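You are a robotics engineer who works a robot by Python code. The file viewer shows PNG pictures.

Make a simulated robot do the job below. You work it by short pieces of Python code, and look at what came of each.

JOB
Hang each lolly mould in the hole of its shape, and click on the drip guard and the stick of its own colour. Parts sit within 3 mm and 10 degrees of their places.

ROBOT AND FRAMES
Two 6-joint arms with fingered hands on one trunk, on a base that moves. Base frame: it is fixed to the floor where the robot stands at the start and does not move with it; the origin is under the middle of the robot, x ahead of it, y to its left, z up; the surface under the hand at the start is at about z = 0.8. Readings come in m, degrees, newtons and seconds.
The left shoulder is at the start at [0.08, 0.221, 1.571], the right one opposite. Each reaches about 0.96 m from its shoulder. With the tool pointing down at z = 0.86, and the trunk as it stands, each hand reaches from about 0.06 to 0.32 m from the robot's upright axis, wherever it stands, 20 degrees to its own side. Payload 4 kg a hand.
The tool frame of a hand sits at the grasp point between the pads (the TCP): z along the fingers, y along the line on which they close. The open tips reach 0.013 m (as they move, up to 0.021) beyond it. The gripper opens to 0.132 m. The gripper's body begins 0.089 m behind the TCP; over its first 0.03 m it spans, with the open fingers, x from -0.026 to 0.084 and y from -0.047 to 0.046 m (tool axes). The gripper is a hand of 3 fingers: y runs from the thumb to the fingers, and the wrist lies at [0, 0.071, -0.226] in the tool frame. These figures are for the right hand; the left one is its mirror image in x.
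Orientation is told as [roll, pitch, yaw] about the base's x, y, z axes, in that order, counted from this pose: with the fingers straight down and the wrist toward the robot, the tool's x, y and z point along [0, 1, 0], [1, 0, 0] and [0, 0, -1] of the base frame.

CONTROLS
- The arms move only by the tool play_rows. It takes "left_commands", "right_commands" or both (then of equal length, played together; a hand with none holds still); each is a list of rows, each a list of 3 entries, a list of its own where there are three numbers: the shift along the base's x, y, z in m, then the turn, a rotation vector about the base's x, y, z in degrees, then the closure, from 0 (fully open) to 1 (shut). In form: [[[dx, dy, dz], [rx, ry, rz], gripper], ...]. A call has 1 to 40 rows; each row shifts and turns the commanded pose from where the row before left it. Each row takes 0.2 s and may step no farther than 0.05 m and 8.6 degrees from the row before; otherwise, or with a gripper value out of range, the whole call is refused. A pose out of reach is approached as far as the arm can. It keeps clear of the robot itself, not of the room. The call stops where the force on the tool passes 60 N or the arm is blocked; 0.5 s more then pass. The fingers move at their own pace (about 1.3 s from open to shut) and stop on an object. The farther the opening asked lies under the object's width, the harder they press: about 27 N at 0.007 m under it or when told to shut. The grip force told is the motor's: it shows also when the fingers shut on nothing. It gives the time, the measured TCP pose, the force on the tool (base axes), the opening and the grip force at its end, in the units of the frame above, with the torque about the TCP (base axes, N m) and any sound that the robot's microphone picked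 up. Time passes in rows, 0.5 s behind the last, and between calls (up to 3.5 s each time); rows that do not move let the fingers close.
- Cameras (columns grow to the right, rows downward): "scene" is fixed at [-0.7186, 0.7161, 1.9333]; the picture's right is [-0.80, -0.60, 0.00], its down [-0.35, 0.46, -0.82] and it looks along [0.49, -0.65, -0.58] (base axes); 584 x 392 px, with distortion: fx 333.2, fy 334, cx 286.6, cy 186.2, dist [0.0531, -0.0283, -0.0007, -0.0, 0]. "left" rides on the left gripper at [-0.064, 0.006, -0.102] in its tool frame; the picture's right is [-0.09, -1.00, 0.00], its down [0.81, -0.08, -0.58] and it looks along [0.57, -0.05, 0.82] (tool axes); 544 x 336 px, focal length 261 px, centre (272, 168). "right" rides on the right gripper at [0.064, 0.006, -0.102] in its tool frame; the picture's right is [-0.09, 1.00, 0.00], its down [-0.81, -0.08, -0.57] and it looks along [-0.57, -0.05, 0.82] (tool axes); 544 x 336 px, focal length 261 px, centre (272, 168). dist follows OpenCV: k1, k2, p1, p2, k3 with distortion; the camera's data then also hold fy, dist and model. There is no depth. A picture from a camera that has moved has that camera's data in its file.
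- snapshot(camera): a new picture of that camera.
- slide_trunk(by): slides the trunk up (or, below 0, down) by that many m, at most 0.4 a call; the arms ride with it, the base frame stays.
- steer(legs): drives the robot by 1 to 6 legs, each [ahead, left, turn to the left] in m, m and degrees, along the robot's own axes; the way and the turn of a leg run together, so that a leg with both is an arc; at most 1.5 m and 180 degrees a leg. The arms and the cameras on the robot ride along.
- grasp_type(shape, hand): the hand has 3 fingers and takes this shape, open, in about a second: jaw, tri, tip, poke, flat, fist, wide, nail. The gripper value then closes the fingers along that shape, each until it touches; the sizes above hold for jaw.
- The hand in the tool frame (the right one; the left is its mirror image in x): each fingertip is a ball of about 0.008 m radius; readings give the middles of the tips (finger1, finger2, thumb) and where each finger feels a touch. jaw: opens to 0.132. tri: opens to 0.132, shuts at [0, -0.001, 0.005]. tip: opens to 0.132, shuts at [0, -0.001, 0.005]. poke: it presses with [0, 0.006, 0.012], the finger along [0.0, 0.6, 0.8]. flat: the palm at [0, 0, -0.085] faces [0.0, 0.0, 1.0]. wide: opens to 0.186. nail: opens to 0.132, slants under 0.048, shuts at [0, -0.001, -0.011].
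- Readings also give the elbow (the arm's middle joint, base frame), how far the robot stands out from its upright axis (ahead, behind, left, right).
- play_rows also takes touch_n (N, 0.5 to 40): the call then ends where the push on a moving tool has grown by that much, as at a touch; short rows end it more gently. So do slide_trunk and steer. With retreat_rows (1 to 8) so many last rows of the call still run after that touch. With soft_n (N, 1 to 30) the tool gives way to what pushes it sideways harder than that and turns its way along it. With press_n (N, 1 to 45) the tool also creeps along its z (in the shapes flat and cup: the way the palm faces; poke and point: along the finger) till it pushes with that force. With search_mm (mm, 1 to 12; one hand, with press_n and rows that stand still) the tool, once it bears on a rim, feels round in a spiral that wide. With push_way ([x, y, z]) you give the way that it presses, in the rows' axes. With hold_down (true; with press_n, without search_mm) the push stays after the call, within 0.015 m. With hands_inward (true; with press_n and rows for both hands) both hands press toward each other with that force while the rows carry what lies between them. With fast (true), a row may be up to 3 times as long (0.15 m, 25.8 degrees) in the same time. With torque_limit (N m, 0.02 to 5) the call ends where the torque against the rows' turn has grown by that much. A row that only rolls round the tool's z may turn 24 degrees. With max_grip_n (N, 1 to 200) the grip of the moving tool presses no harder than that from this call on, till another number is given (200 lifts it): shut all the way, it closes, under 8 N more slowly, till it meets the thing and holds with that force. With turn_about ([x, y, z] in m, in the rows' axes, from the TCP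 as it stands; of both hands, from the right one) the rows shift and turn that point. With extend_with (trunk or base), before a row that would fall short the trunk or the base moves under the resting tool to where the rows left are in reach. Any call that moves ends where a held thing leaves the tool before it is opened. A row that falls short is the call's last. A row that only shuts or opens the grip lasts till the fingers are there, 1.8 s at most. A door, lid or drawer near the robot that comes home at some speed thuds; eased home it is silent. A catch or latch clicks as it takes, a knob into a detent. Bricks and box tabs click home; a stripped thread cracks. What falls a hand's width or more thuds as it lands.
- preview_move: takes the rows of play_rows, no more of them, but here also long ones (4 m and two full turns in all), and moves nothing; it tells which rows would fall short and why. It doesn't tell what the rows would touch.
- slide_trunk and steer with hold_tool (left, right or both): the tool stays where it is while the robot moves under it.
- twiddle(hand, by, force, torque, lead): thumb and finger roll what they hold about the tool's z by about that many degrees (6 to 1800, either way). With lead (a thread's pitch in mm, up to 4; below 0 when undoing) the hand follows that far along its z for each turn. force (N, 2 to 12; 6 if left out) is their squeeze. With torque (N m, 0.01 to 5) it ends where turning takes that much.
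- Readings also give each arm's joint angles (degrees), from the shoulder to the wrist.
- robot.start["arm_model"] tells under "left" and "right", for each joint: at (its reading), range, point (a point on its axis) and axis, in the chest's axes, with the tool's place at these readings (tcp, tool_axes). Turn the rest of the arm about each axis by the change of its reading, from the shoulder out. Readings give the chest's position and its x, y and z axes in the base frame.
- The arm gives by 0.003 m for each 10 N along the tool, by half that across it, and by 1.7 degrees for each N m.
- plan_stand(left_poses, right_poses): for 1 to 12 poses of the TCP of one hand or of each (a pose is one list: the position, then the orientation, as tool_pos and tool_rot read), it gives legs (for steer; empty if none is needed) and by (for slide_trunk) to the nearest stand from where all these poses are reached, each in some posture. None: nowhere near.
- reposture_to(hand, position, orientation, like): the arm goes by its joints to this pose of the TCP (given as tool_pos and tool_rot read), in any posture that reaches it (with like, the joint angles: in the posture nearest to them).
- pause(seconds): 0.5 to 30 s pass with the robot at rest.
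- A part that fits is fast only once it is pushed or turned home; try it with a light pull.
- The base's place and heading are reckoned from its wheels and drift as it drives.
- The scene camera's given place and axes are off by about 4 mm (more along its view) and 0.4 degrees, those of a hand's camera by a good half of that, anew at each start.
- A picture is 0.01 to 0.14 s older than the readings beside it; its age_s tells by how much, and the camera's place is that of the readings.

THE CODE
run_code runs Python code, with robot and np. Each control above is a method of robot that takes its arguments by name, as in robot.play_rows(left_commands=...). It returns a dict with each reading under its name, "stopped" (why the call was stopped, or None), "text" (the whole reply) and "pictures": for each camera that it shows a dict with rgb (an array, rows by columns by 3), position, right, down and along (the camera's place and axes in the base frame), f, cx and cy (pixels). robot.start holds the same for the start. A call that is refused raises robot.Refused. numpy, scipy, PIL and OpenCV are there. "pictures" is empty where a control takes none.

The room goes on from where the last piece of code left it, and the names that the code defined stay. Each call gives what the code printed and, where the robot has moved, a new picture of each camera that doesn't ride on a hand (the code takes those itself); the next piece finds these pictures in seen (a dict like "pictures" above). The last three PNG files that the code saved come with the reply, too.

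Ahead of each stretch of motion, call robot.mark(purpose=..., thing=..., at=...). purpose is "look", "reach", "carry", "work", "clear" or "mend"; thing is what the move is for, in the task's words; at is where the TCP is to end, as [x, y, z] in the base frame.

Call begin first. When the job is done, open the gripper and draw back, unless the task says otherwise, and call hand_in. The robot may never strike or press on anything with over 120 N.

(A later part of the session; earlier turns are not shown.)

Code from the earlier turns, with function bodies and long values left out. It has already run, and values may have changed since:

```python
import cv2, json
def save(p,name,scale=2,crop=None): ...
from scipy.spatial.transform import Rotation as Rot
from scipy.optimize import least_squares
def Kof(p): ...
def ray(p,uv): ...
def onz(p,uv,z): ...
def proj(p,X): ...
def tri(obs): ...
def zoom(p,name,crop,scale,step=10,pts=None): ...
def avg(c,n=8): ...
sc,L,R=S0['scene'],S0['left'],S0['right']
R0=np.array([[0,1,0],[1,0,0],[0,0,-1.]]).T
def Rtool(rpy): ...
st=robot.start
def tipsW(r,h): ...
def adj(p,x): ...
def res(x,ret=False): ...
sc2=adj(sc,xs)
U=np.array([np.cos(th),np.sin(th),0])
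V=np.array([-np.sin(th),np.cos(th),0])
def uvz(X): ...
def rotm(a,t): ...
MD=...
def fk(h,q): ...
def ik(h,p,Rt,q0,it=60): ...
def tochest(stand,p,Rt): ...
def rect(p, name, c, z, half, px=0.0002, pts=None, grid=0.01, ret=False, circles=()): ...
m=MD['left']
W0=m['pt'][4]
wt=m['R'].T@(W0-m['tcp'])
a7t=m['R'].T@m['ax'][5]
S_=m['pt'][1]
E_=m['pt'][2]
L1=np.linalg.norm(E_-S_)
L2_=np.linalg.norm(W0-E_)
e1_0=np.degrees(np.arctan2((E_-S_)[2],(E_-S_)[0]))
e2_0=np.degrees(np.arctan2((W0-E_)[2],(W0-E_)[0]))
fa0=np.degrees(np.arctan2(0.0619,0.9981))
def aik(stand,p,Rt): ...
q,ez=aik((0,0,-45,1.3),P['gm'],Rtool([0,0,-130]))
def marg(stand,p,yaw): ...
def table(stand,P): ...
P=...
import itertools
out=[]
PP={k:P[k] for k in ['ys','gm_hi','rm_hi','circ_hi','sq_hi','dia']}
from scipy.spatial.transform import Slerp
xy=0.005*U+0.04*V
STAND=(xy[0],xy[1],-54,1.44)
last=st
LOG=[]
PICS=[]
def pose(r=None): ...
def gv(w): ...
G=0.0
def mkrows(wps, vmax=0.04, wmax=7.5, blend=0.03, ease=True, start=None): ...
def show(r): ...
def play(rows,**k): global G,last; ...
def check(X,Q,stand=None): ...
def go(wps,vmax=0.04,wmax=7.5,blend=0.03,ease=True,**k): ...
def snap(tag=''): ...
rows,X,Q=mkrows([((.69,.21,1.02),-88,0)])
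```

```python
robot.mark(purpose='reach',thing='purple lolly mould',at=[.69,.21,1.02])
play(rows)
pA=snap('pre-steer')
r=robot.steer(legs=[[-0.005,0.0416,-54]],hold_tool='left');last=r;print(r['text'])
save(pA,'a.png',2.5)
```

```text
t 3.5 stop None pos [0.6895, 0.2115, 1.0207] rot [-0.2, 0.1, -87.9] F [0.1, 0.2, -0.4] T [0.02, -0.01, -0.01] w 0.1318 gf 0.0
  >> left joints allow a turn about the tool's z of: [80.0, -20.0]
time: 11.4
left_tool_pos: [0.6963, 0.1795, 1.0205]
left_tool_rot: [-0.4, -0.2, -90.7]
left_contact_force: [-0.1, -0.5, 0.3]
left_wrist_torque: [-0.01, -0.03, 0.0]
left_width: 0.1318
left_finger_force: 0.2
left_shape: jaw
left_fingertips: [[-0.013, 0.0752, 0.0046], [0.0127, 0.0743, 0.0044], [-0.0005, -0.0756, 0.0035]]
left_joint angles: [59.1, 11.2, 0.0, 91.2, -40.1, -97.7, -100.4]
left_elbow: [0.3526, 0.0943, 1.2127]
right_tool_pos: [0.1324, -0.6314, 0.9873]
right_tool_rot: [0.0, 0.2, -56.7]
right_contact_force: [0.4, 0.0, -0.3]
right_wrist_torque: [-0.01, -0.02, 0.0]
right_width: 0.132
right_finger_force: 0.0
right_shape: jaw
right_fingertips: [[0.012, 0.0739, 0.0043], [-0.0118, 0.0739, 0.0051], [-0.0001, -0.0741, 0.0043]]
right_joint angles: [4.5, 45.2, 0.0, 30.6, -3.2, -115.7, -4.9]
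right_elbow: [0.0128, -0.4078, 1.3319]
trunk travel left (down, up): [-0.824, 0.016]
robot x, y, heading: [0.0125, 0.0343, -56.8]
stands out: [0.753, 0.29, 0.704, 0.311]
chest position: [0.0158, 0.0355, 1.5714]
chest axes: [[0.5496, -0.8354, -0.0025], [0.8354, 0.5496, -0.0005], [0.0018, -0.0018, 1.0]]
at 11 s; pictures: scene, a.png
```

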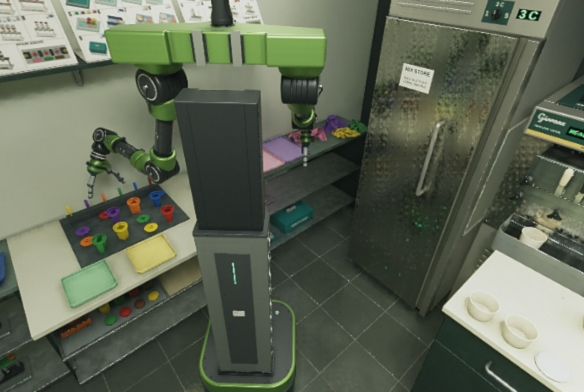

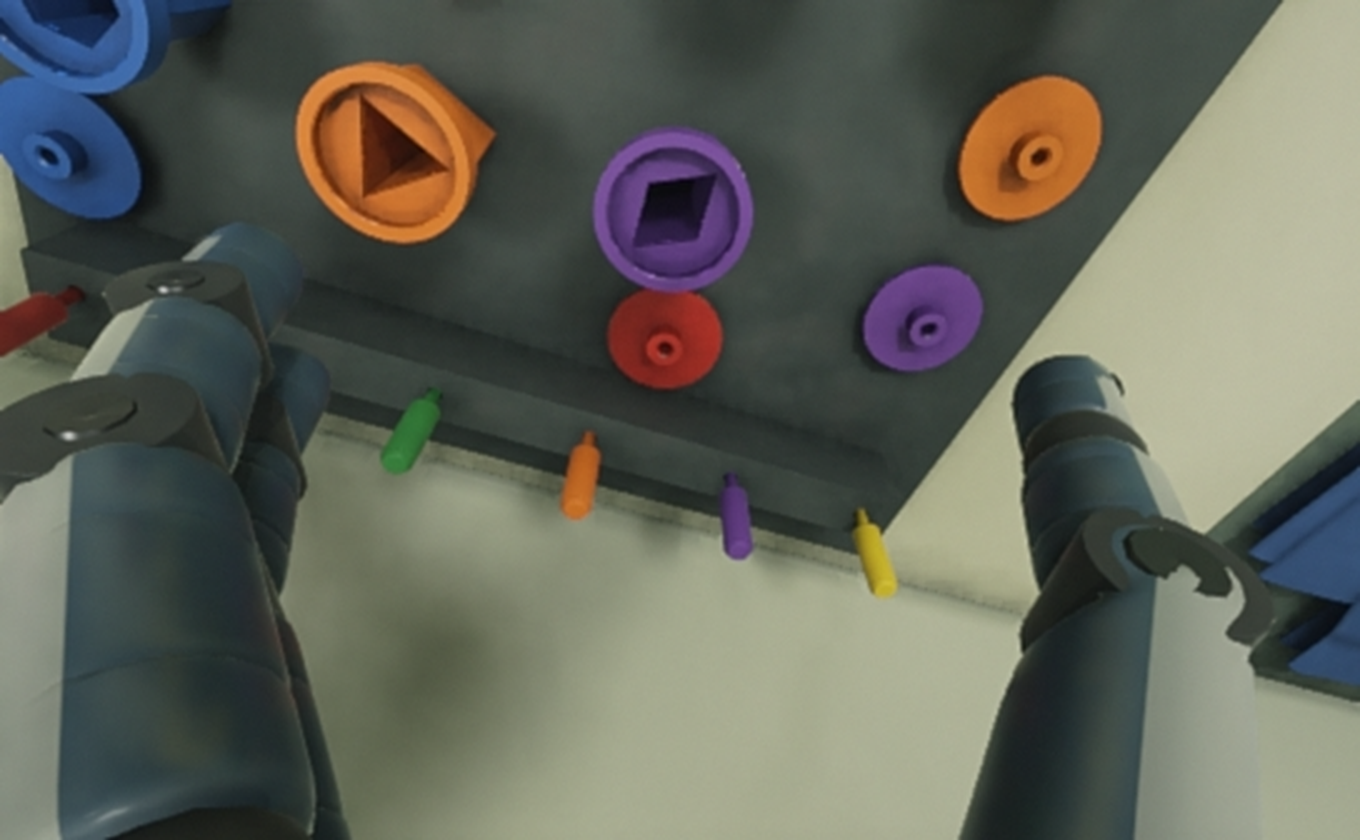

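```python
pB=snap('post-steer')
r=robot.slide_trunk(by=-0.13,hold_tool='left');last=r;print(r['text'])
pC=snap('post-trunk')
save(pB,'a.png',2.5);save(pC,'b.png',2.5)
for p in (pA,pB,pC): 
    Rt=p['Rt'];print(Rt.T@(p['position']-p['tcp']),Rt.T@p['right'],Rt.T@p['down'],Rt.T@p['along'])
```

```text
time: 14.2
left_tool_pos: [0.6962, 0.1798, 1.0209]
left_tool_rot: [-0.3, -0.1, -90.5]
left_contact_force: [0.5, 0.6, -0.2]
left_wrist_torque: [0.01, 0.03, -0.02]
left_width: 0.1318
left_finger_force: 0.1
left_shape: jaw
left_fingertips: [[-0.013, 0.0752, 0.0046], [0.0127, 0.0743, 0.0044], [-0.0005, -0.0756, 0.0035]]
left_joint angles: [59.0, 16.7, 0.0, 106.2, -43.9, -113.1, -114.6]
left_elbow: [0.3838, 0.1014, 1.0939]
right_tool_pos: [0.1321, -0.6315, 0.8563]
right_tool_rot: [0.0, 0.2, -56.6]
right_contact_force: [0.3, -0.1, 0.5]
right_wrist_torque: [0.0, -0.01, 0.04]
right_width: 0.132
right_finger_force: 0.1
right_shape: jaw
right_fingertips: [[0.012, 0.0739, 0.0043], [-0.0118, 0.0739, 0.0051], [-0.0001, -0.0741, 0.0043]]
right_joint angles: [4.6, 45.1, 0.0, 30.6, -3.2, -115.6, -4.9]
right_elbow: [0.0126, -0.4083, 1.2045]
trunk travel left (down, up): [-0.694, 0.146]
robot x, y, heading: [0.0125, 0.0343, -56.7]
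stands out: [0.753, 0.29, 0.704, 0.311]
chest position: [0.0161, 0.0356, 1.4417]
chest axes: [[0.5498, -0.8353, -0.0026], [0.8353, 0.5499, -0.0008], [0.0021, -0.0017, 1.0]]
[-0.0619  0.0053 -0.1013] [-0.09   -0.9959 -0.0001] [ 0.8146 -0.0735 -0.5753] [ 0.573  -0.0518  0.818 ]
[-0.0628  0.0062 -0.1021] [-0.0928 -0.9957  0.002 ] [ 0.8124 -0.0768 -0.5782] [ 0.5758 -0.0521  0.8159]
[-0.0627  0.006  -0.1023] [-0.0899 -0.996   0.0033] [ 0.8138 -0.0752 -0.5763] [ 0.5742 -0.0492  0.8172]
at 14 s; pictures: scene, a.png, b.png
```

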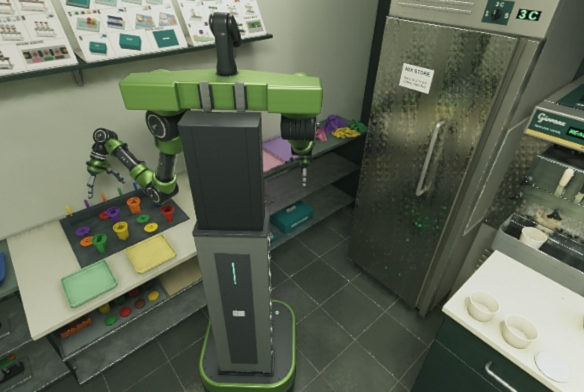

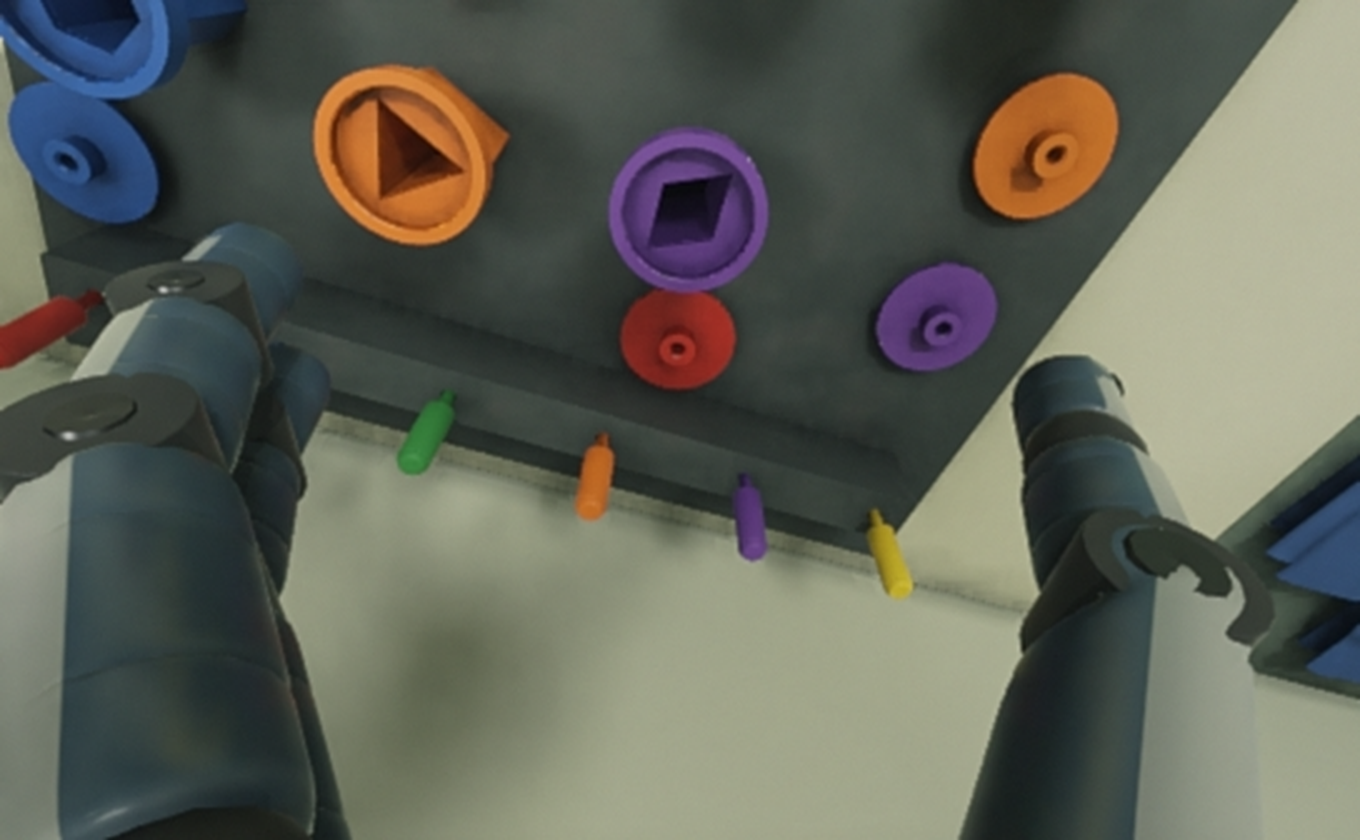

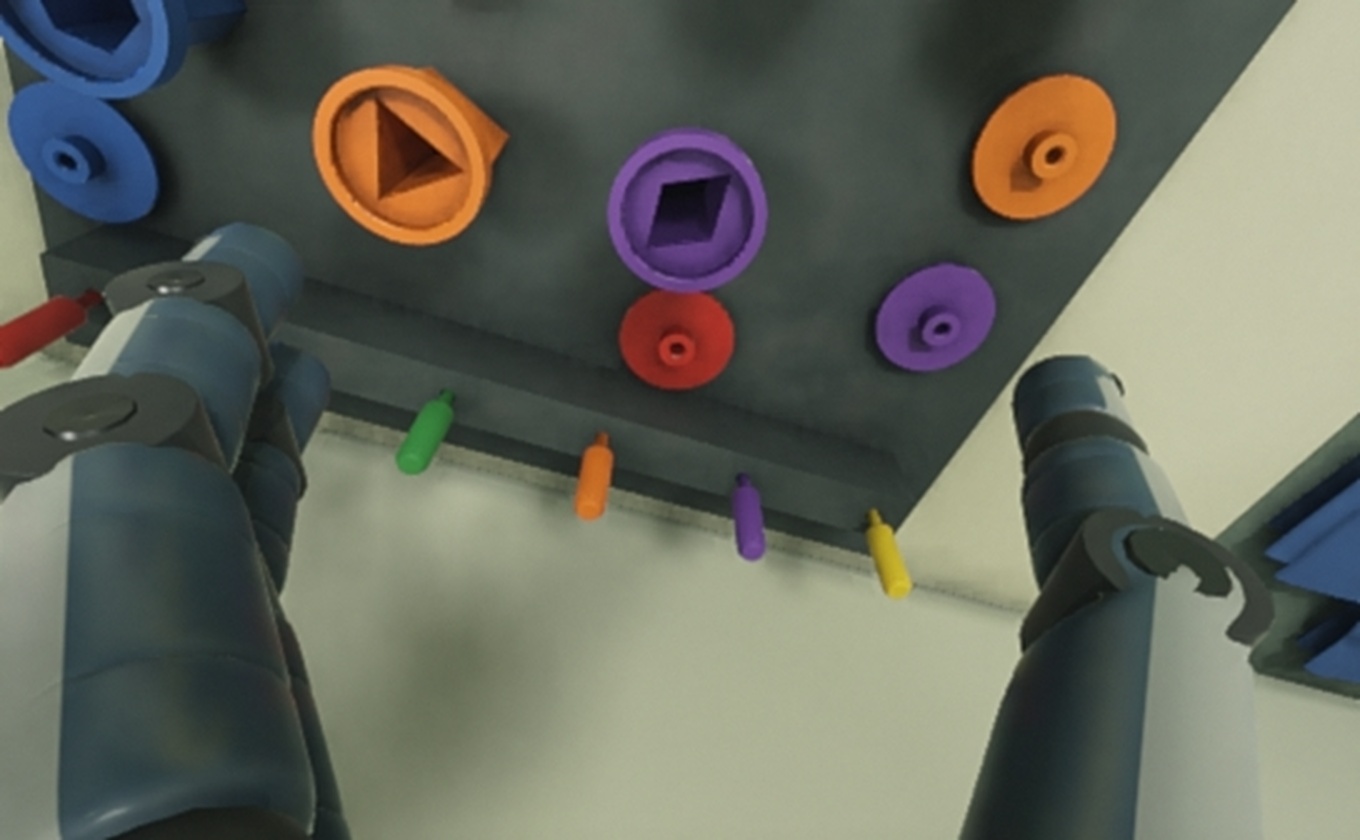

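```python
zoom(pC,'a.png',(110,15,320,165),6.5,10)
zoom(pC,'b.png',(140,20,460,250),4.5,10)
zoom(pC,'c.png',(0,0,110,160),7,10)
```

```text
at 14 s; pictures: a.png, b.png, c.png
```

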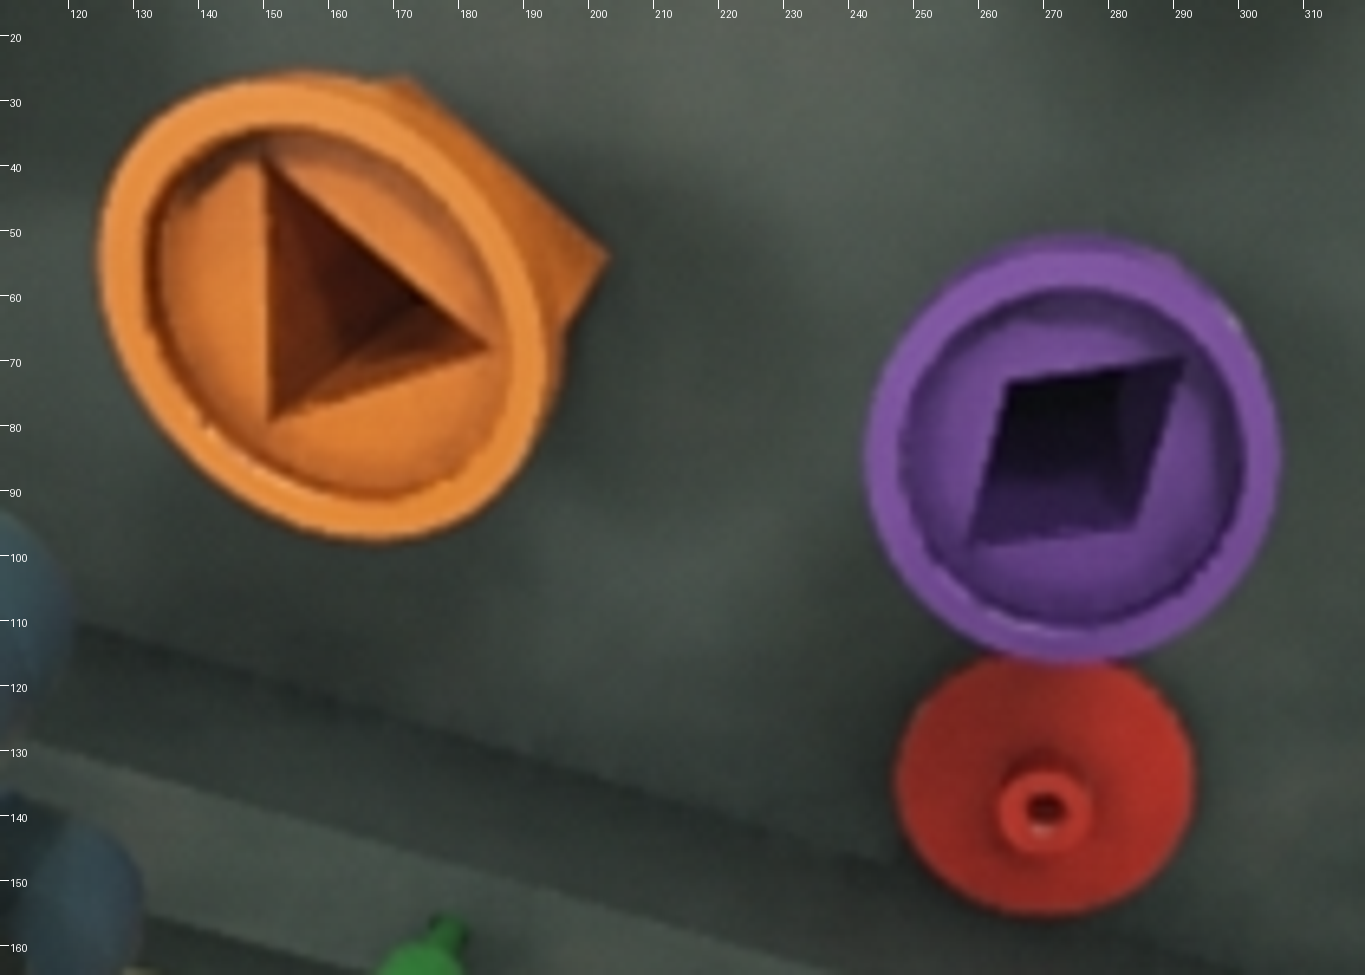

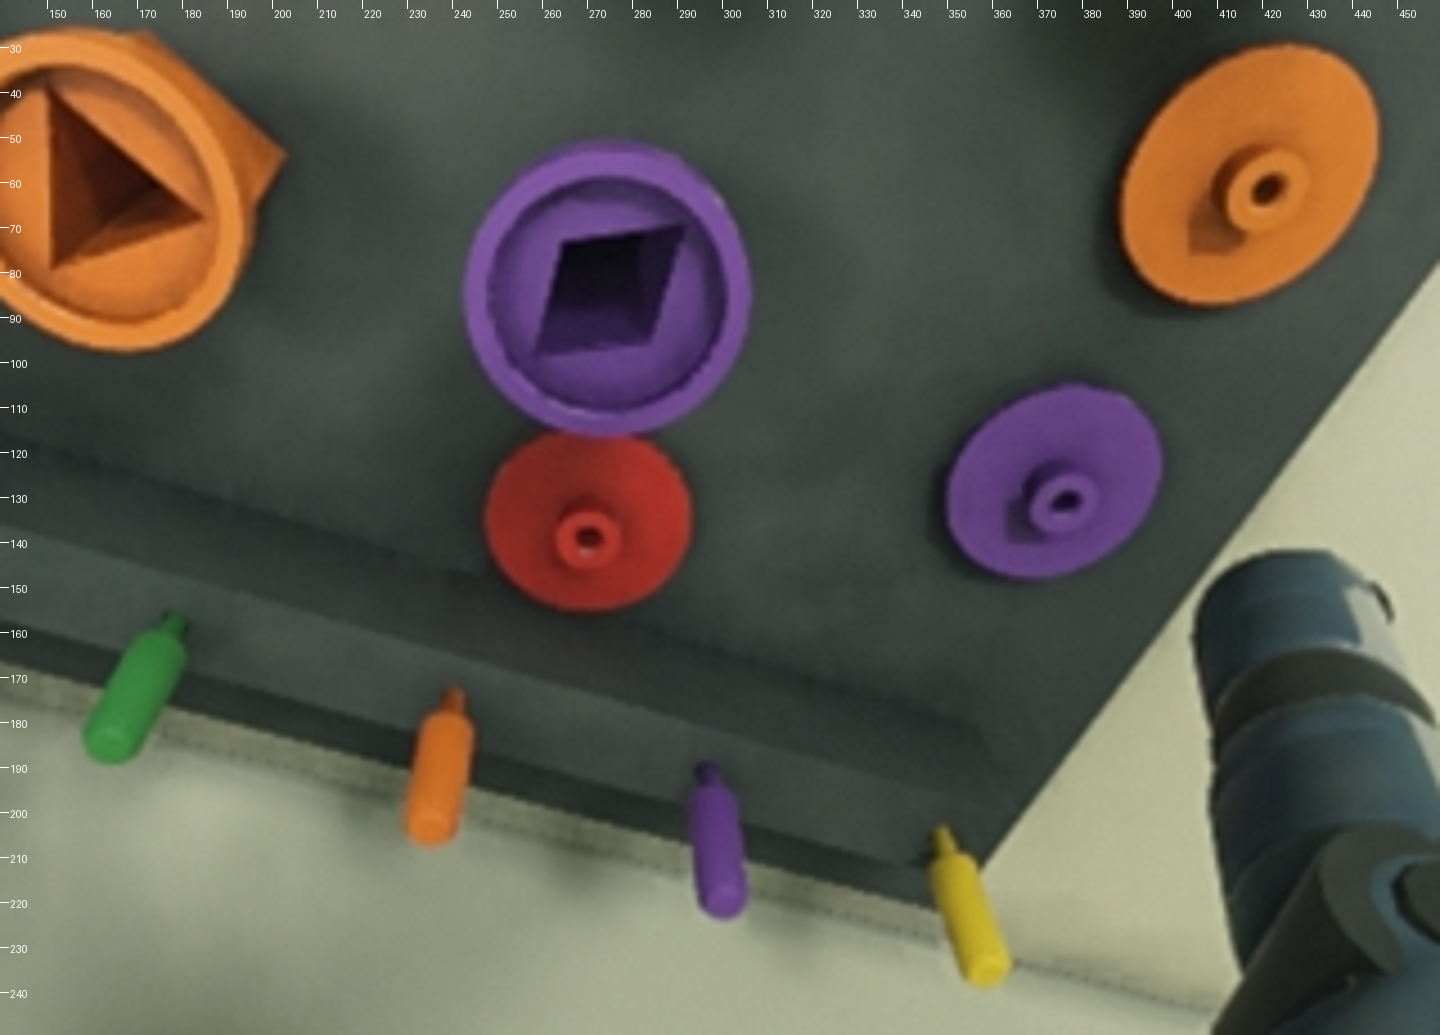

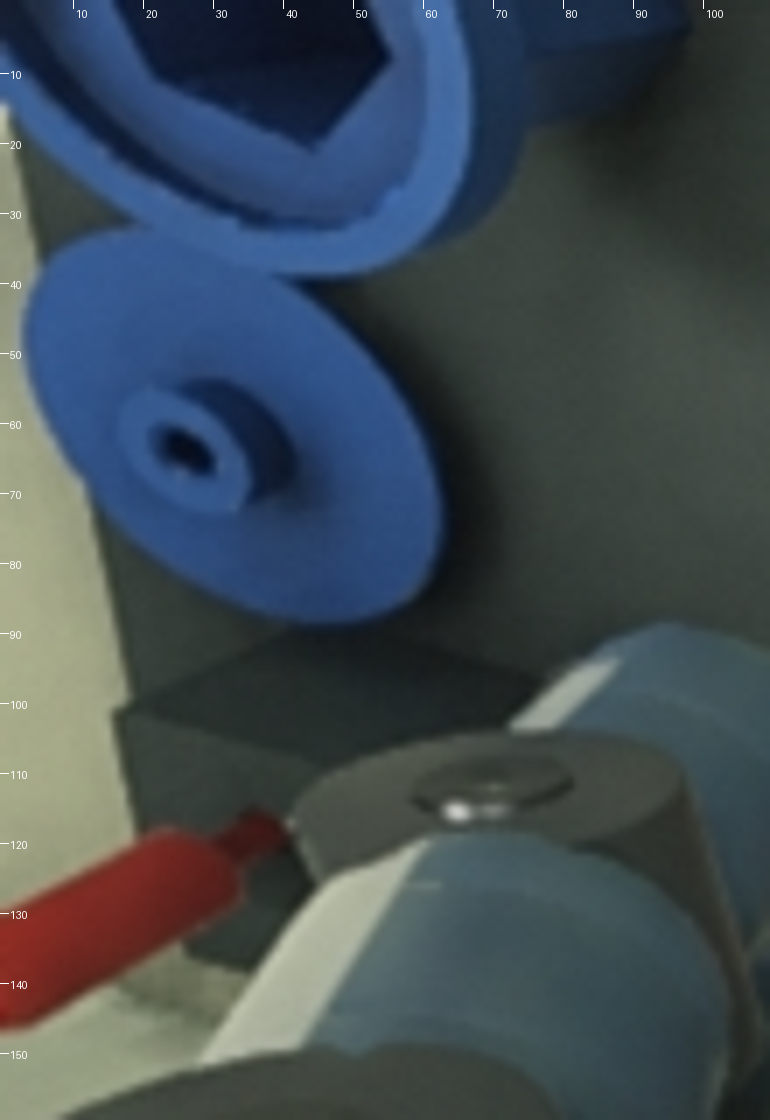

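```python
from scipy.ndimage import map_coordinates, gaussian_filter
def track(a,b,pts):
    ga=cv2.cvtColor(a['rgb'],cv2.COLOR_RGB2GRAY);gb=cv2.cvtColor(b['rgb'],cv2.COLOR_RGB2GRAY)
    q,s,e=cv2.calcOpticalFlowPyrLK(ga,gb,np.array(pts,np.float32).reshape(-1,1,2),None,winSize=(25,25),maxLevel=2);return q.reshape(-1,2)
F={'rh':((270.2,139.1),.829),'ph':((376.3,130.7),.829),'oh':((421.2,61.2),.829),'bh':((25.6,63.9),.829),'pc':((264.4,73.3),.875),'oc':((151.2,79.2),.875),'os':((235.2,203),.911),'ys':((358.8,234.5),.911)}
uvC=np.array([f[0] for f in F.values()]);zz=[f[1] for f in F.values()]
uvB=track(pC,pB,uvC);uvA=track(pC,pA,uvC)
def camfromtcp(p,ref):
    q=dict(p);M=p['Rt']@ref['Rt'].T;q['position']=p['tcp']+M@(ref['position']-ref['tcp'])
    for k in ('right','down','along'):q[k]=M@ref[k]
    return q
XC=np.array([onz(pC,u,z) for u,z in zip(uvC,zz)]);XA=np.array([onz(pA,u,z) for u,z in zip(uvA,zz)])
print('actual',(uvB-uvC).round(2).tolist());print('cam',(proj(pB,XC)-uvC).round(2).tolist());print('tcp',(proj(camfromtcp(pB,pC),XC)-uvC).round(2).tolist())
a=XA[:,:2]-XA[:,:2].mean(0);c=XC[:,:2]-XC[:,:2].mean(0)
ang=np.arctan2((a[:,0]*c[:,1]-a[:,1]*c[:,0]).sum(),(a*c).sum());Rn=rotm([0,0,1],ang);tn=XC.mean(0)-Rn@XA.mean(0)
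print(np.degrees(ang),tn,np.abs(XA@Rn.T+tn-XC).max());print(XA)
def new(X): return np.array(X)@Rn.T+tn
for n,u,ul in [('rh',uvA[0],(314.8,52.2)),('ph',uvA[1],(315.8,156.4)),('oh',uvA[2],(373.3,189.8)),('pc',uvA[4],(398.3,91.3)),('pc',uvA[4],(401.2,60)),('os',uvA[6],(245,15.5)),('ys',uvA[7],(219.5,149))]: print(n,*tri([(pA,u),(L,ul)]))
```

```text
actual [[0.4, 0.0], [0.57, -0.12], [0.65, -0.31], [0.19, 0.01], [0.29, -0.13], [0.25, 0.07], [0.36, 0.65], [0.76, 0.79]]
cam [[0.24, -0.0], [0.39, -0.06], [0.5, -0.2], [-0.04, 0.04], [0.24, -0.08], [0.07, -0.01], [0.22, 0.12], [0.38, 0.1]]
tcp [[0.78, 0.43], [1.0, 0.15], [1.0, -0.13], [1.2, 1.2], [0.63, 0.37], [0.71, 0.73], [0.84, 0.56], [1.2, 0.45]]
-2.1593392995868688 [-0.001  -0.0026  0.    ] 0.0016134895616634476
[[ 0.7875  0.2163  0.829 ]
 [ 0.7598  0.3456  0.829 ]
 [ 0.675   0.3649  0.829 ]
 [ 0.7282 -0.0547  0.829 ]
 [ 0.6951  0.2005  0.875 ]
 [ 0.7134  0.0961  0.875 ]
 [ 0.8264  0.1832  0.911 ]
 [ 0.8582  0.3319  0.911 ]]
rh [0.7921 0.217  0.821 ] [array([0.1978, 0.2262]), array([ 0.2662, -0.2671])]
ph [0.7639 0.3501 0.8204] [array([0.1722, 0.2338]), array([ 0.2124, -0.2017])]
oh [0.6769 0.3711 0.8183] [array([0.1585, 0.2364]), array([ 0.2088, -0.1686])]
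pc [0.6847 0.2055 0.9315] [array([5.1562, 7.7484]), array([ 9.5988, -4.9436])]
pc [0.6974 0.2006 0.8669] [array([0.1469, 0.1807]), array([ 0.2294, -0.1826])]
os [0.8372 0.1828 0.9004] [array([0.5427, 0.6172]), array([ 0.7316, -0.8065])]
ys [0.8713 0.3395 0.8995] [array([0.2609, 0.3761]), array([ 0.3138, -0.3192])]
at 14 s; pictures: none, as the robot has not moved
```

```python
STAND=(0.0125,0.0343,-56.7,1.4417)
def edges(p,X,Xo,ch,sign,w=3.0,sm=0.6,minc=4):
    # X: curve points, Xo: same points moved outward; ch: colour weights; sign=-1 value falls outward
    a=proj(p,X);b=proj(p,Xo);t=np.roll(a,-1,0)-np.roll(a,1,0);n=np.stack([t[:,1],-t[:,0]],1);n/=np.linalg.norm(n,axis=1,keepdims=True)+1e-9
    n*=np.sign(((b-a)*n).sum(1))[:,None]
    return edges2(p,a,n,ch,sign,w,sm,minc)
def edges2(p,a,n,ch,sign,w=3.0,sm=0.6,minc=4):
    g=gaussian_filter(p['rgb'].astype(float)@np.array(ch,float),sm)
    s=np.arange(-w-1,w+1.01,.25);Pt=a[:,None]+n[:,None]*s[None,:,None]
    v=map_coordinates(g,[Pt[...,1],Pt[...,0]],order=3,mode='nearest');d=np.gradient(v,.25,axis=1);d=d*sign if sign else np.abs(d)
    k=d[:,4:-4].argmax(1)+4;i=np.arange(len(a));y0,y1,y2=d[i,k-1],d[i,k],d[i,k+1]
    off=s[k]+.25*np.clip(.5*(y0-y2)/(y0-2*y1+y2-1e-9),-1,1)
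    e=a+n*off[:,None];ok=(y1>minc)&(k>4)&(k<len(s)-5)&(e[:,0]>1)&(e[:,0]<542)&(e[:,1]>1)&(e[:,1]<334)
    return e,ok
CH=dict(purple=(.4,-.1,.7),orange=(.7,.3,-.2),blue=(-.2,.3,.8),red=(1,-.1,-.1),green=(-.2,1,-.1),yellow=(.5,.5,-.2))
def circ(c,r,n=90,Rm=np.eye(3)):
    t=np.arange(n)*2*np.pi/n;return np.array(c)+r*np.stack([np.cos(t),np.sin(t),0*t],1)@Rm.T
def fitcirc(p,c,r,ch,sign,w=3,freer=True,sel=None,it=3):
    c=np.array(c,float)
    for k in range(it):
        X=circ(c,r);e,ok=edges(p,X,circ(c,r+.001),ch,sign,w if k==0 else 2)
        if sel is not None: ok&=sel(X,c)
        Y=onz(p,e[ok],c[2])
        f=lambda x:(np.linalg.norm(Y[:,:2]-x[:2],axis=1)-(x[2] if freer else r))*1000
        s=least_squares(f,[c[0],c[1],r],loss='cauchy',f_scale=.2,x_scale=.001);c[:2]=s.x[:2]
        if freer:r=s.x[2]
    inl=np.abs(s.fun)<.5
    return c,r,e[ok][inl],float(np.std(s.fun[inl]))
for p,c in ((L,(.709,.213,.872)),(pA,(.709,.213,.872)),(pC,new((.709,.213,.872)))):
    c1,r1,e,sd=fitcirc(p,c,.031,CH['purple'],-1,4);c2,r2,e2,sd2=fitcirc(p,c1,.025,CH['purple'],1,3);print(c1,r1,len(e),sd,c2,r2,len(e2),sd2)
robot.mark(purpose='reach',thing='purple lolly mould',at=[c1[0],c1[1],.875])
go([((c1[0],c1[1],.925),-90,gv(.088))])
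print(last['left_fingertips'])
p=snap('purple hover');save(p,'a.png',2.5)
```

```text
[0.7071 0.2125 0.872 ] 0.030629979812038216 89 0.11987625328734368 [0.7068 0.2123 0.872 ] 0.025476138087648502 90 0.1541350495924258
[0.7075 0.2113 0.872 ] 0.030529987123657624 78 0.11645920522992577 [0.7071 0.2114 0.872 ] 0.025314178665088283 88 0.2233559344451692
[0.7137 0.1823 0.872 ] 0.030654103922644678 78 0.1257242234784621 [0.7132 0.1823 0.872 ] 0.025358045556019955 84 0.16789473816102032
t 16.5 stop None pos [0.7121, 0.1831, 0.9258] rot [0.2, -0.3, -90.1] F [-0.4, -0.1, -0.3] T [0.0, 0.02, -0.01] w 0.0883 gf 0.0
  >> left joints allow a turn about the tool's z of: [70.0, -20.0]
[[-0.0119, 0.0514, 0.0052], [0.0116, 0.0513, 0.0051], [-0.0007, -0.0532, 0.0046]]
at 17 s; pictures: scene, a.png
```

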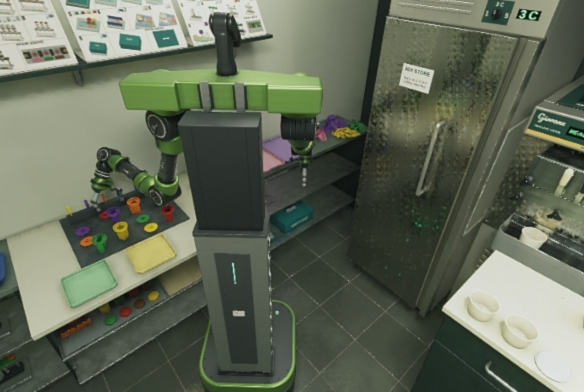

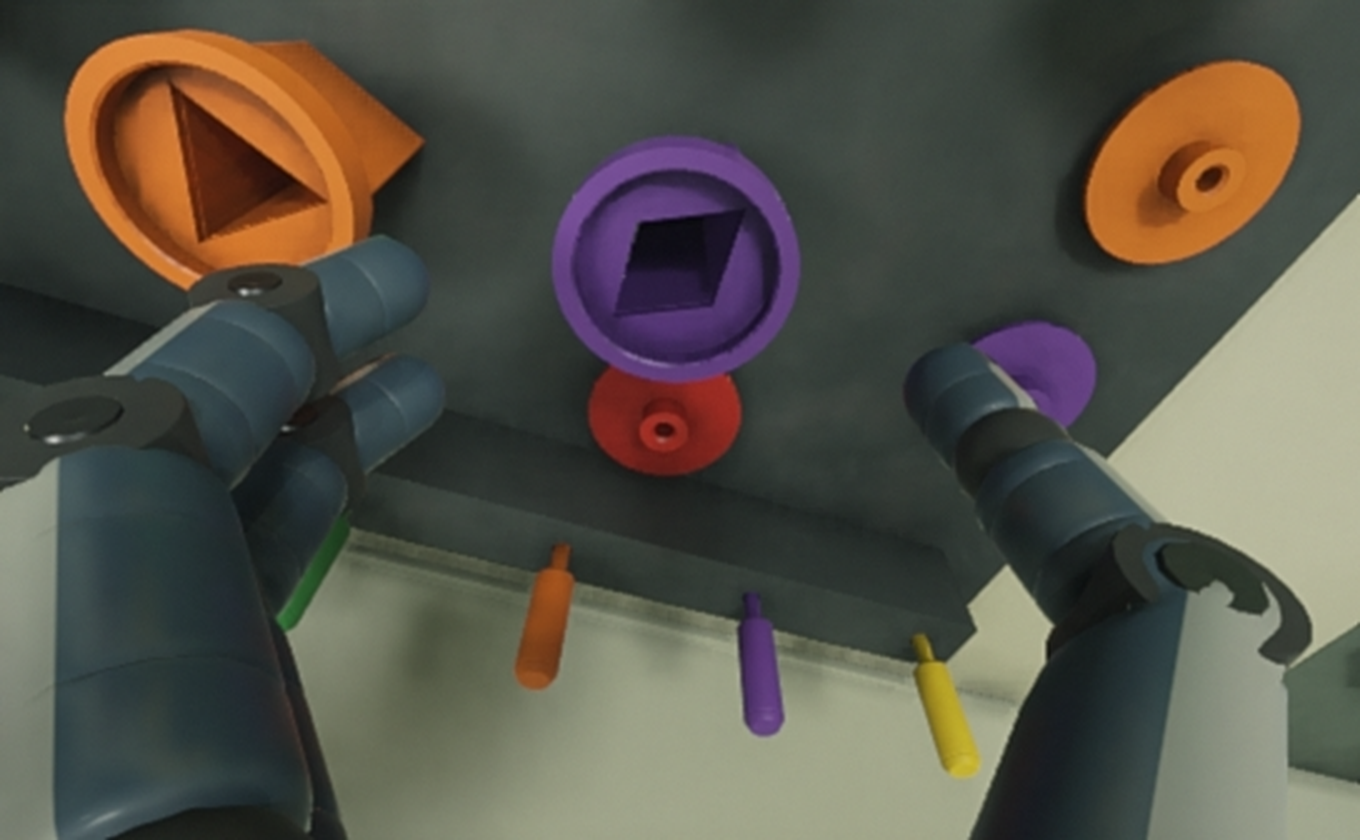

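```python
def multicirc(ps,c,r,ch,sign,w=3,sels=None):
    E=[]
    for i,p in enumerate(ps):
        c1,r1,e,sd=fitcirc(p,c,r,ch,sign,w,sel=None if sels is None else sels[i]);E.append(e);print('   ',c1,round(r1,5),len(e),round(sd,2))
    def f(x): return np.concatenate([(np.linalg.norm(onz(p,e,x[2])[:,:2]-x[:2],axis=1)-x[3])*1000 for p,e in zip(ps,E)])
    s=least_squares(f,np.r_[c,r],loss='cauchy',f_scale=.2,x_scale=.001);return s.x,np.std(s.fun),E
pD=p
print(multicirc([pC,pD],c1,.0306,CH['purple'],-1)[:2])
print(multicirc([pC,pD],c1,.0253,CH['purple'],1)[:2])
co=onz(pC,(159,62),.872);print(co)
print(multicirc([pC,pD],co,.0306,CH['orange'],-1)[:2])
cg=onz(pC,(417,58),.812)
print(multicirc([pC,pD],cg,.031,CH['orange'],-1,5)[:2])
cg=onz(pC,(421.2,61.2),.82)
print(multicirc([pC,pD],cg,.004,CH['orange'],1,2)[:2])
zoom(pD,'a.png',(15,5,185,125),8,10)
zoom(pD,'b.png',(210,45,330,195),7,10)
zoom(pD,'c.png',(425,15,530,115),10,10)
```

```text
[0.7137 0.1823 0.872 ] 0.03065 78 0.13
    [0.7142 0.1828 0.872 ] 0.03112 84 0.12
(array([0.7121, 0.1825, 0.8769, 0.0301]), np.float64(0.23933190952411146))
    [0.7132 0.1823 0.872 ] 0.02536 84 0.17
    [0.7135 0.1829 0.872 ] 0.02573 86 0.17
(array([0.7118, 0.1825, 0.8763, 0.0249]), np.float64(0.2619511829467482))
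[0.6996 0.0749 0.872 ]
    [0.7021 0.075  0.872 ] 0.03071 85 0.1
    [0.7023 0.0737 0.872 ] 0.03105 63 0.07
(array([0.7008, 0.0769, 0.8767, 0.0301]), np.float64(0.0940497377446695))
    [0.6892 0.341  0.812 ] 0.0305 90 0.11
    [0.6888 0.3431 0.812 ] 0.0307 90 0.09
(array([0.6874, 0.3363, 0.8208, 0.0296]), np.float64(0.226356645310583))
    [0.6891 0.3423 0.82  ] 0.00357 85 0.16
    [0.689  0.3443 0.82  ] 0.00363 86 0.14
(array([0.6875, 0.3376, 0.8284, 0.0035]), np.float64(0.15761895517302518))
at 17 s; pictures: a.png, b.png, c.png
```

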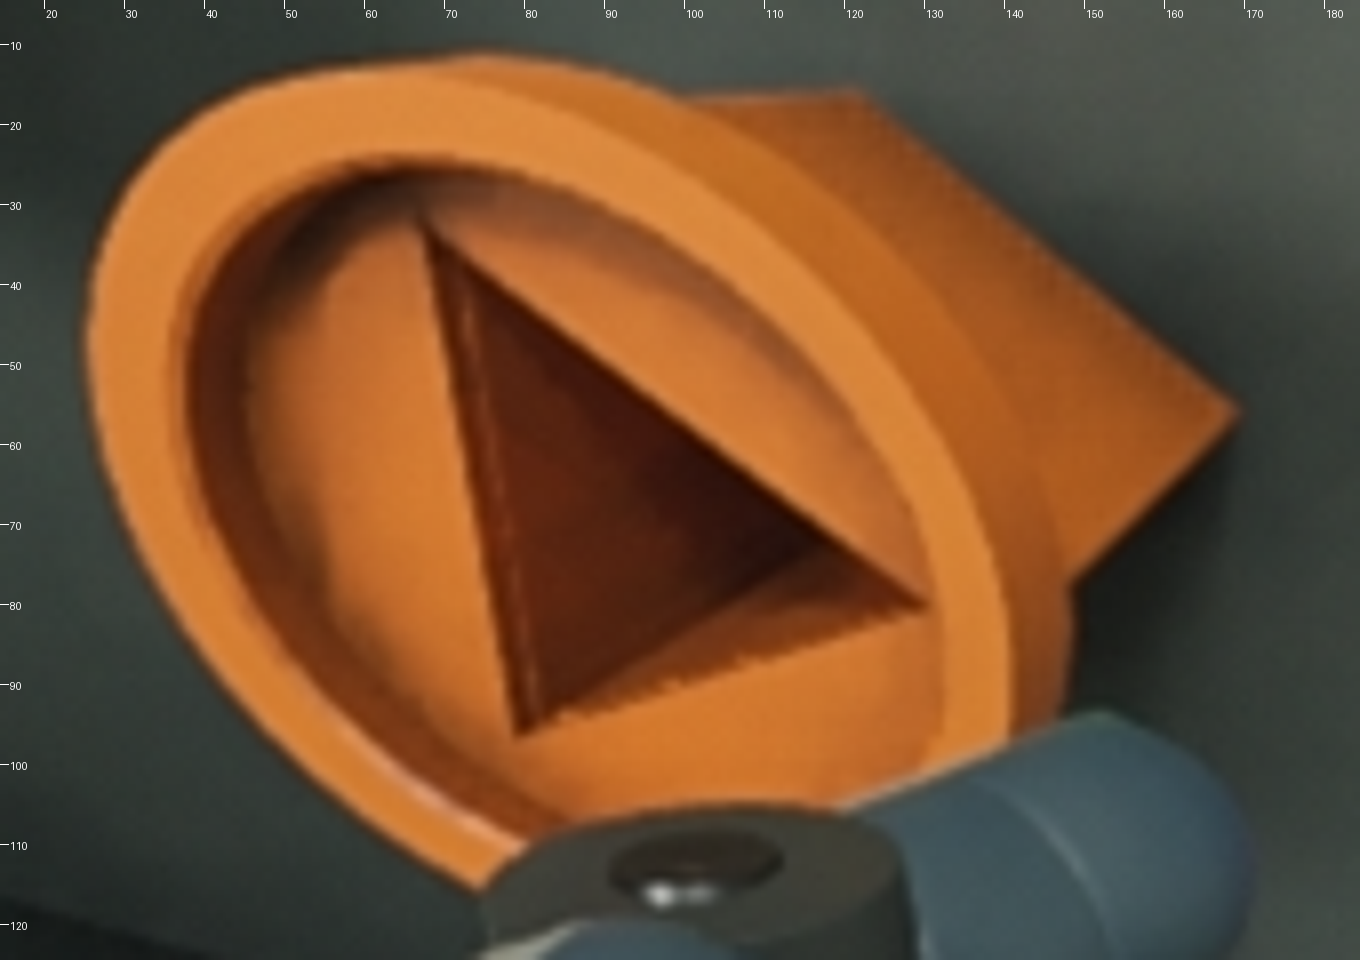

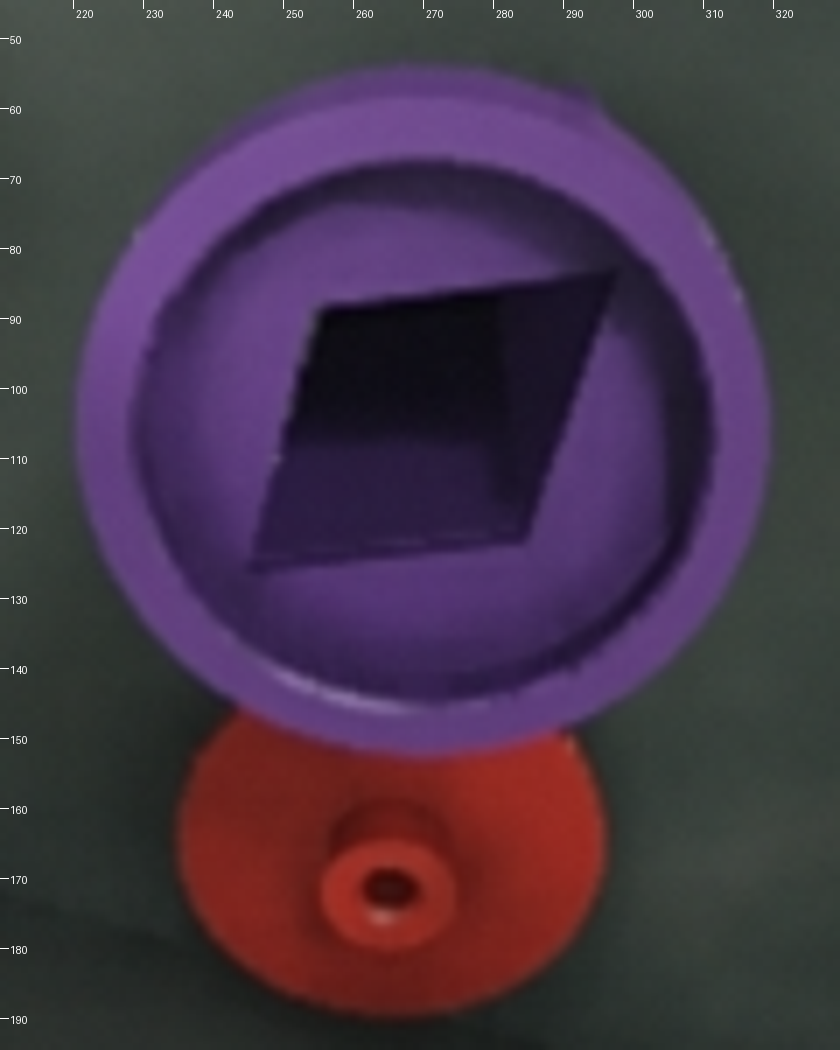

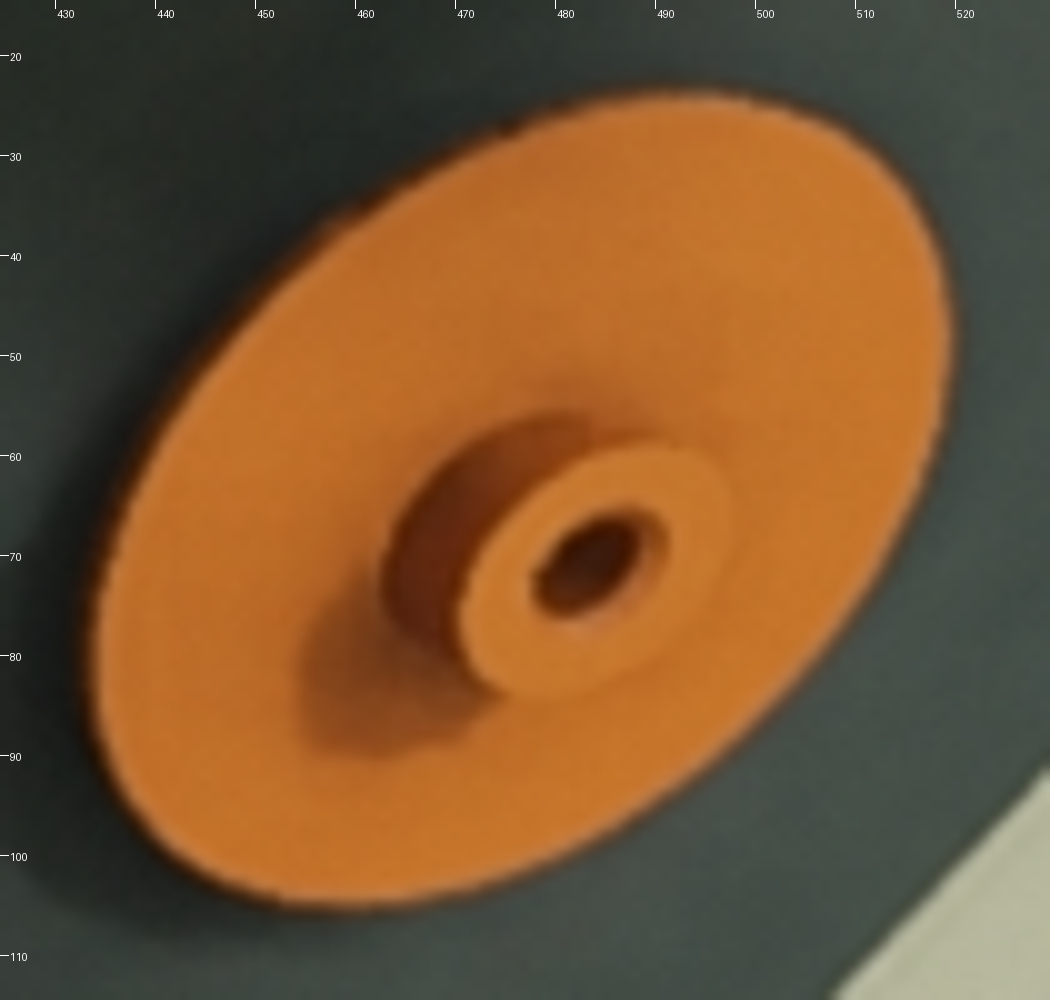

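```python
co,_,_,_=fitcirc(pD,(.7008,.0769,.877),.030,CH['orange'],-1,freer=False);print(co)
for z in (.868,.866,.864,.862):
    Y=onz(pD,[(90,13.7),(110,22.2),(130,39.7),(148.6,82),(148,88)],z);print(z,np.linalg.norm(Y[:,:2]-co[:2],axis=1))
for z in (.872,.87,.868,.866):
    Y=onz(pD,[(66.7,30.5),(78.8,96.6),(131,80.3)],z);print(z,Y.mean(0)-co,np.linalg.norm(Y-np.roll(Y,1,0),axis=1),np.degrees(np.arctan2(*(Y-Y.mean(0))[:,1::-1].T)))
for z in (.81,.806,.802,.798):
    Y=onz(pD,[(122.3,15.6),(169.7,55.6)],z);print(z,np.linalg.norm(Y[0]-Y[1]),np.linalg.norm(Y[:,:2]-co[:2],axis=1),np.degrees(np.arctan2(*(Y-co)[:,1::-1].T)))
cg,rg,_,_=fitcirc(pD,(.688,.339,.817),.03,CH['orange'],-1,5);print(cg,rg)
for z in (.829,.827,.825):
    Y=onz(pD,[(470.2,76),(479,84.2),(497.6,65.5),(489,58.5),(477,64.5),(490,80)],z);print(z,np.linalg.norm(Y[:,:2]-cg[:2],axis=1))
for z in (.819,.817,.815):
    Y=onz(pD,[(462.4,72),(480,55.6),(469,60.5)],z);print(z,np.linalg.norm(Y[:,:2]-cg[:2],axis=1))
cp,_,_,_=fitcirc(pD,(.7121,.1825,.877),.030,CH['purple'],-1,freer=False);print(cp)
for z in (.87,.868):
    Y=onz(pD,[(255,88.3),(297.8,82.7),(284.7,122.3),(245,126.3)],z);print(Y.mean(0)-cp,np.linalg.norm(Y-np.roll(Y,1,0),axis=1),np.degrees(np.arctan2(*(Y[1]-Y[3])[1::-1])))
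MT=[(p['Rt'].T@(p['position']-p['tcp']),p['Rt'].T@np.stack([p['right'],p['down'],p['along']],1)) for p in PICS]
print([a for a,b in MT])
```

```text
[0.7005 0.0771 0.877 ]
0.868 [0.0305 0.0311 0.0311 0.031  0.0307]
0.866 [0.03   0.0303 0.0301 0.0303 0.0301]
0.864 [0.0296 0.0295 0.0291 0.0295 0.0294]
0.862 [0.0292 0.0287 0.0281 0.0288 0.0288]
0.872 [-0.0011  0.0015 -0.005 ] [0.0371 0.0373 0.0366] [-159.3882  -38.5422   80.3484]
0.87 [-0.0004  0.0002 -0.007 ] [0.0375 0.0378 0.037 ] [-159.3882  -38.5422   80.3484]
0.868 [ 0.0002 -0.0011 -0.009 ] [0.038  0.0382 0.0375] [-159.3882  -38.5422   80.3484]
0.866 [ 0.0009 -0.0024 -0.011 ] [0.0385 0.0387 0.038 ] [-159.3882  -38.5422   80.3484]
0.81 0.03916439203901845 [0.0235 0.0252] [-166.6982   86.2488]
0.806 0.0398843257162063 [0.0235 0.0239] [-161.7121   83.6828]
0.802 0.040604259393394085 [0.0237 0.0227] [-156.7742   80.8241]
0.798 0.04132419307058192 [0.0241 0.0215] [-151.955    77.6363]
[0.6879 0.3393 0.817 ] 0.029984789613604873
0.829 [0.0104 0.0087 0.0081 0.0099 0.0103 0.0082]
0.827 [0.0091 0.0093 0.0093 0.0092 0.0088 0.0098]
0.825 [0.008  0.0102 0.0105 0.0088 0.0073 0.0115]
0.819 [0.0103 0.0097 0.0105]
0.817 [0.0091 0.0091 0.0091]
0.815 [0.008  0.0087 0.0077]
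[0.7121 0.1826 0.877 ]
[-0.0002  0.0002 -0.007 ] [0.0265 0.026  0.0269 0.0264] 136.04092084099733
[ 0.0006  0.0002 -0.009 ] [0.0269 0.0264 0.0272 0.0268] 136.0409208409974
[array([-0.0619,  0.0053, -0.1013]), array([-0.0628,  0.0062, -0.1021]), array([-0.0627,  0.006 , -0.1023]), array([-0.0629,  0.0048, -0.102 ])]
at 17 s; pictures: none, as the robot has not moved
```

```python
def mount():
    a=[p['Rt0'].T@(p['position']-p['tcp0']) for p in PICS];b=Rot.from_matrix([p['Rt0'].T@np.stack([p['right'],p['down'],p['along']],1) for p in PICS]).mean().as_matrix()
    return np.mean(a,0),b
for p in PICS: p['tcp0'],p['Rt0']=p['tcp'],p['Rt']
def tcpof(p):
    Rc=np.stack([p['right'],p['down'],p['along']],1);Rc=Rot.from_matrix(Rc).as_matrix();Rt=Rc@MR.T;return p['position']-Rt@Mt,Rt
def snap(tag=''):
    global Mt,MR,CUR
    p=dict(robot.snapshot(camera='left')['pictures']['left']);p['tcp0'],p['Rt0']=np.array(last['left_tool_pos']),Rtool(last['left_tool_rot']);p['tips']=np.array(last['left_fingertips']);p['tag']=tag;PICS.append(p)
    Mt,MR=mount();p['tcp'],p['Rt']=tcpof(p);CUR=p;return p
Mt,MR=mount();CUR=pD
def pose(r=None): return tcpof(CUR)
def rpy(Rt): return Rot.from_matrix(Rt@R0.T).as_euler('xyz',degrees=True)
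def play(rows,tag='',**k):
    global last,G
    r=robot.play_rows(left_commands=rows,**k);last=r;G=rows[-1][2];LOG.append(r);show(r);p=snap(tag);print('   cam-tcp',p['tcp'],rpy(p['Rt']).round(2));return p
def grip(g,n=1,**k): return play([[[0,0,0],[0,0,0],g]]*n,**k)
print(pose()[0],rpy(pose()[1]))
p=go([((cp[0],cp[1],.8775),-90,gv(.074))],vmax=.02)
save(p,'a.png',2.5)
print(fitcirc(p,cp,.03,CH['purple'],-1)[:2])
```

```text
[0.7115 0.1841 0.9257] [  0.0704  -0.2147 -90.0185]
t 18.4 stop None pos [0.7136, 0.1807, 0.8775] rot [-0.3, 0.1, -90.1] F [1.2, -0.2, -0.4] T [-0.02, 0.05, 0.01] w 0.0746 gf 0.0
  >> left joints allow a turn about the tool's z of: [70.0, -30.0]
   cam-tcp [0.7132 0.1814 0.8782] [ -0.39   0.21 -90.08]
(array([0.7129, 0.1832, 0.877 ]), np.float64(0.030468403171328325))
at 18 s; pictures: scene, a.png
```

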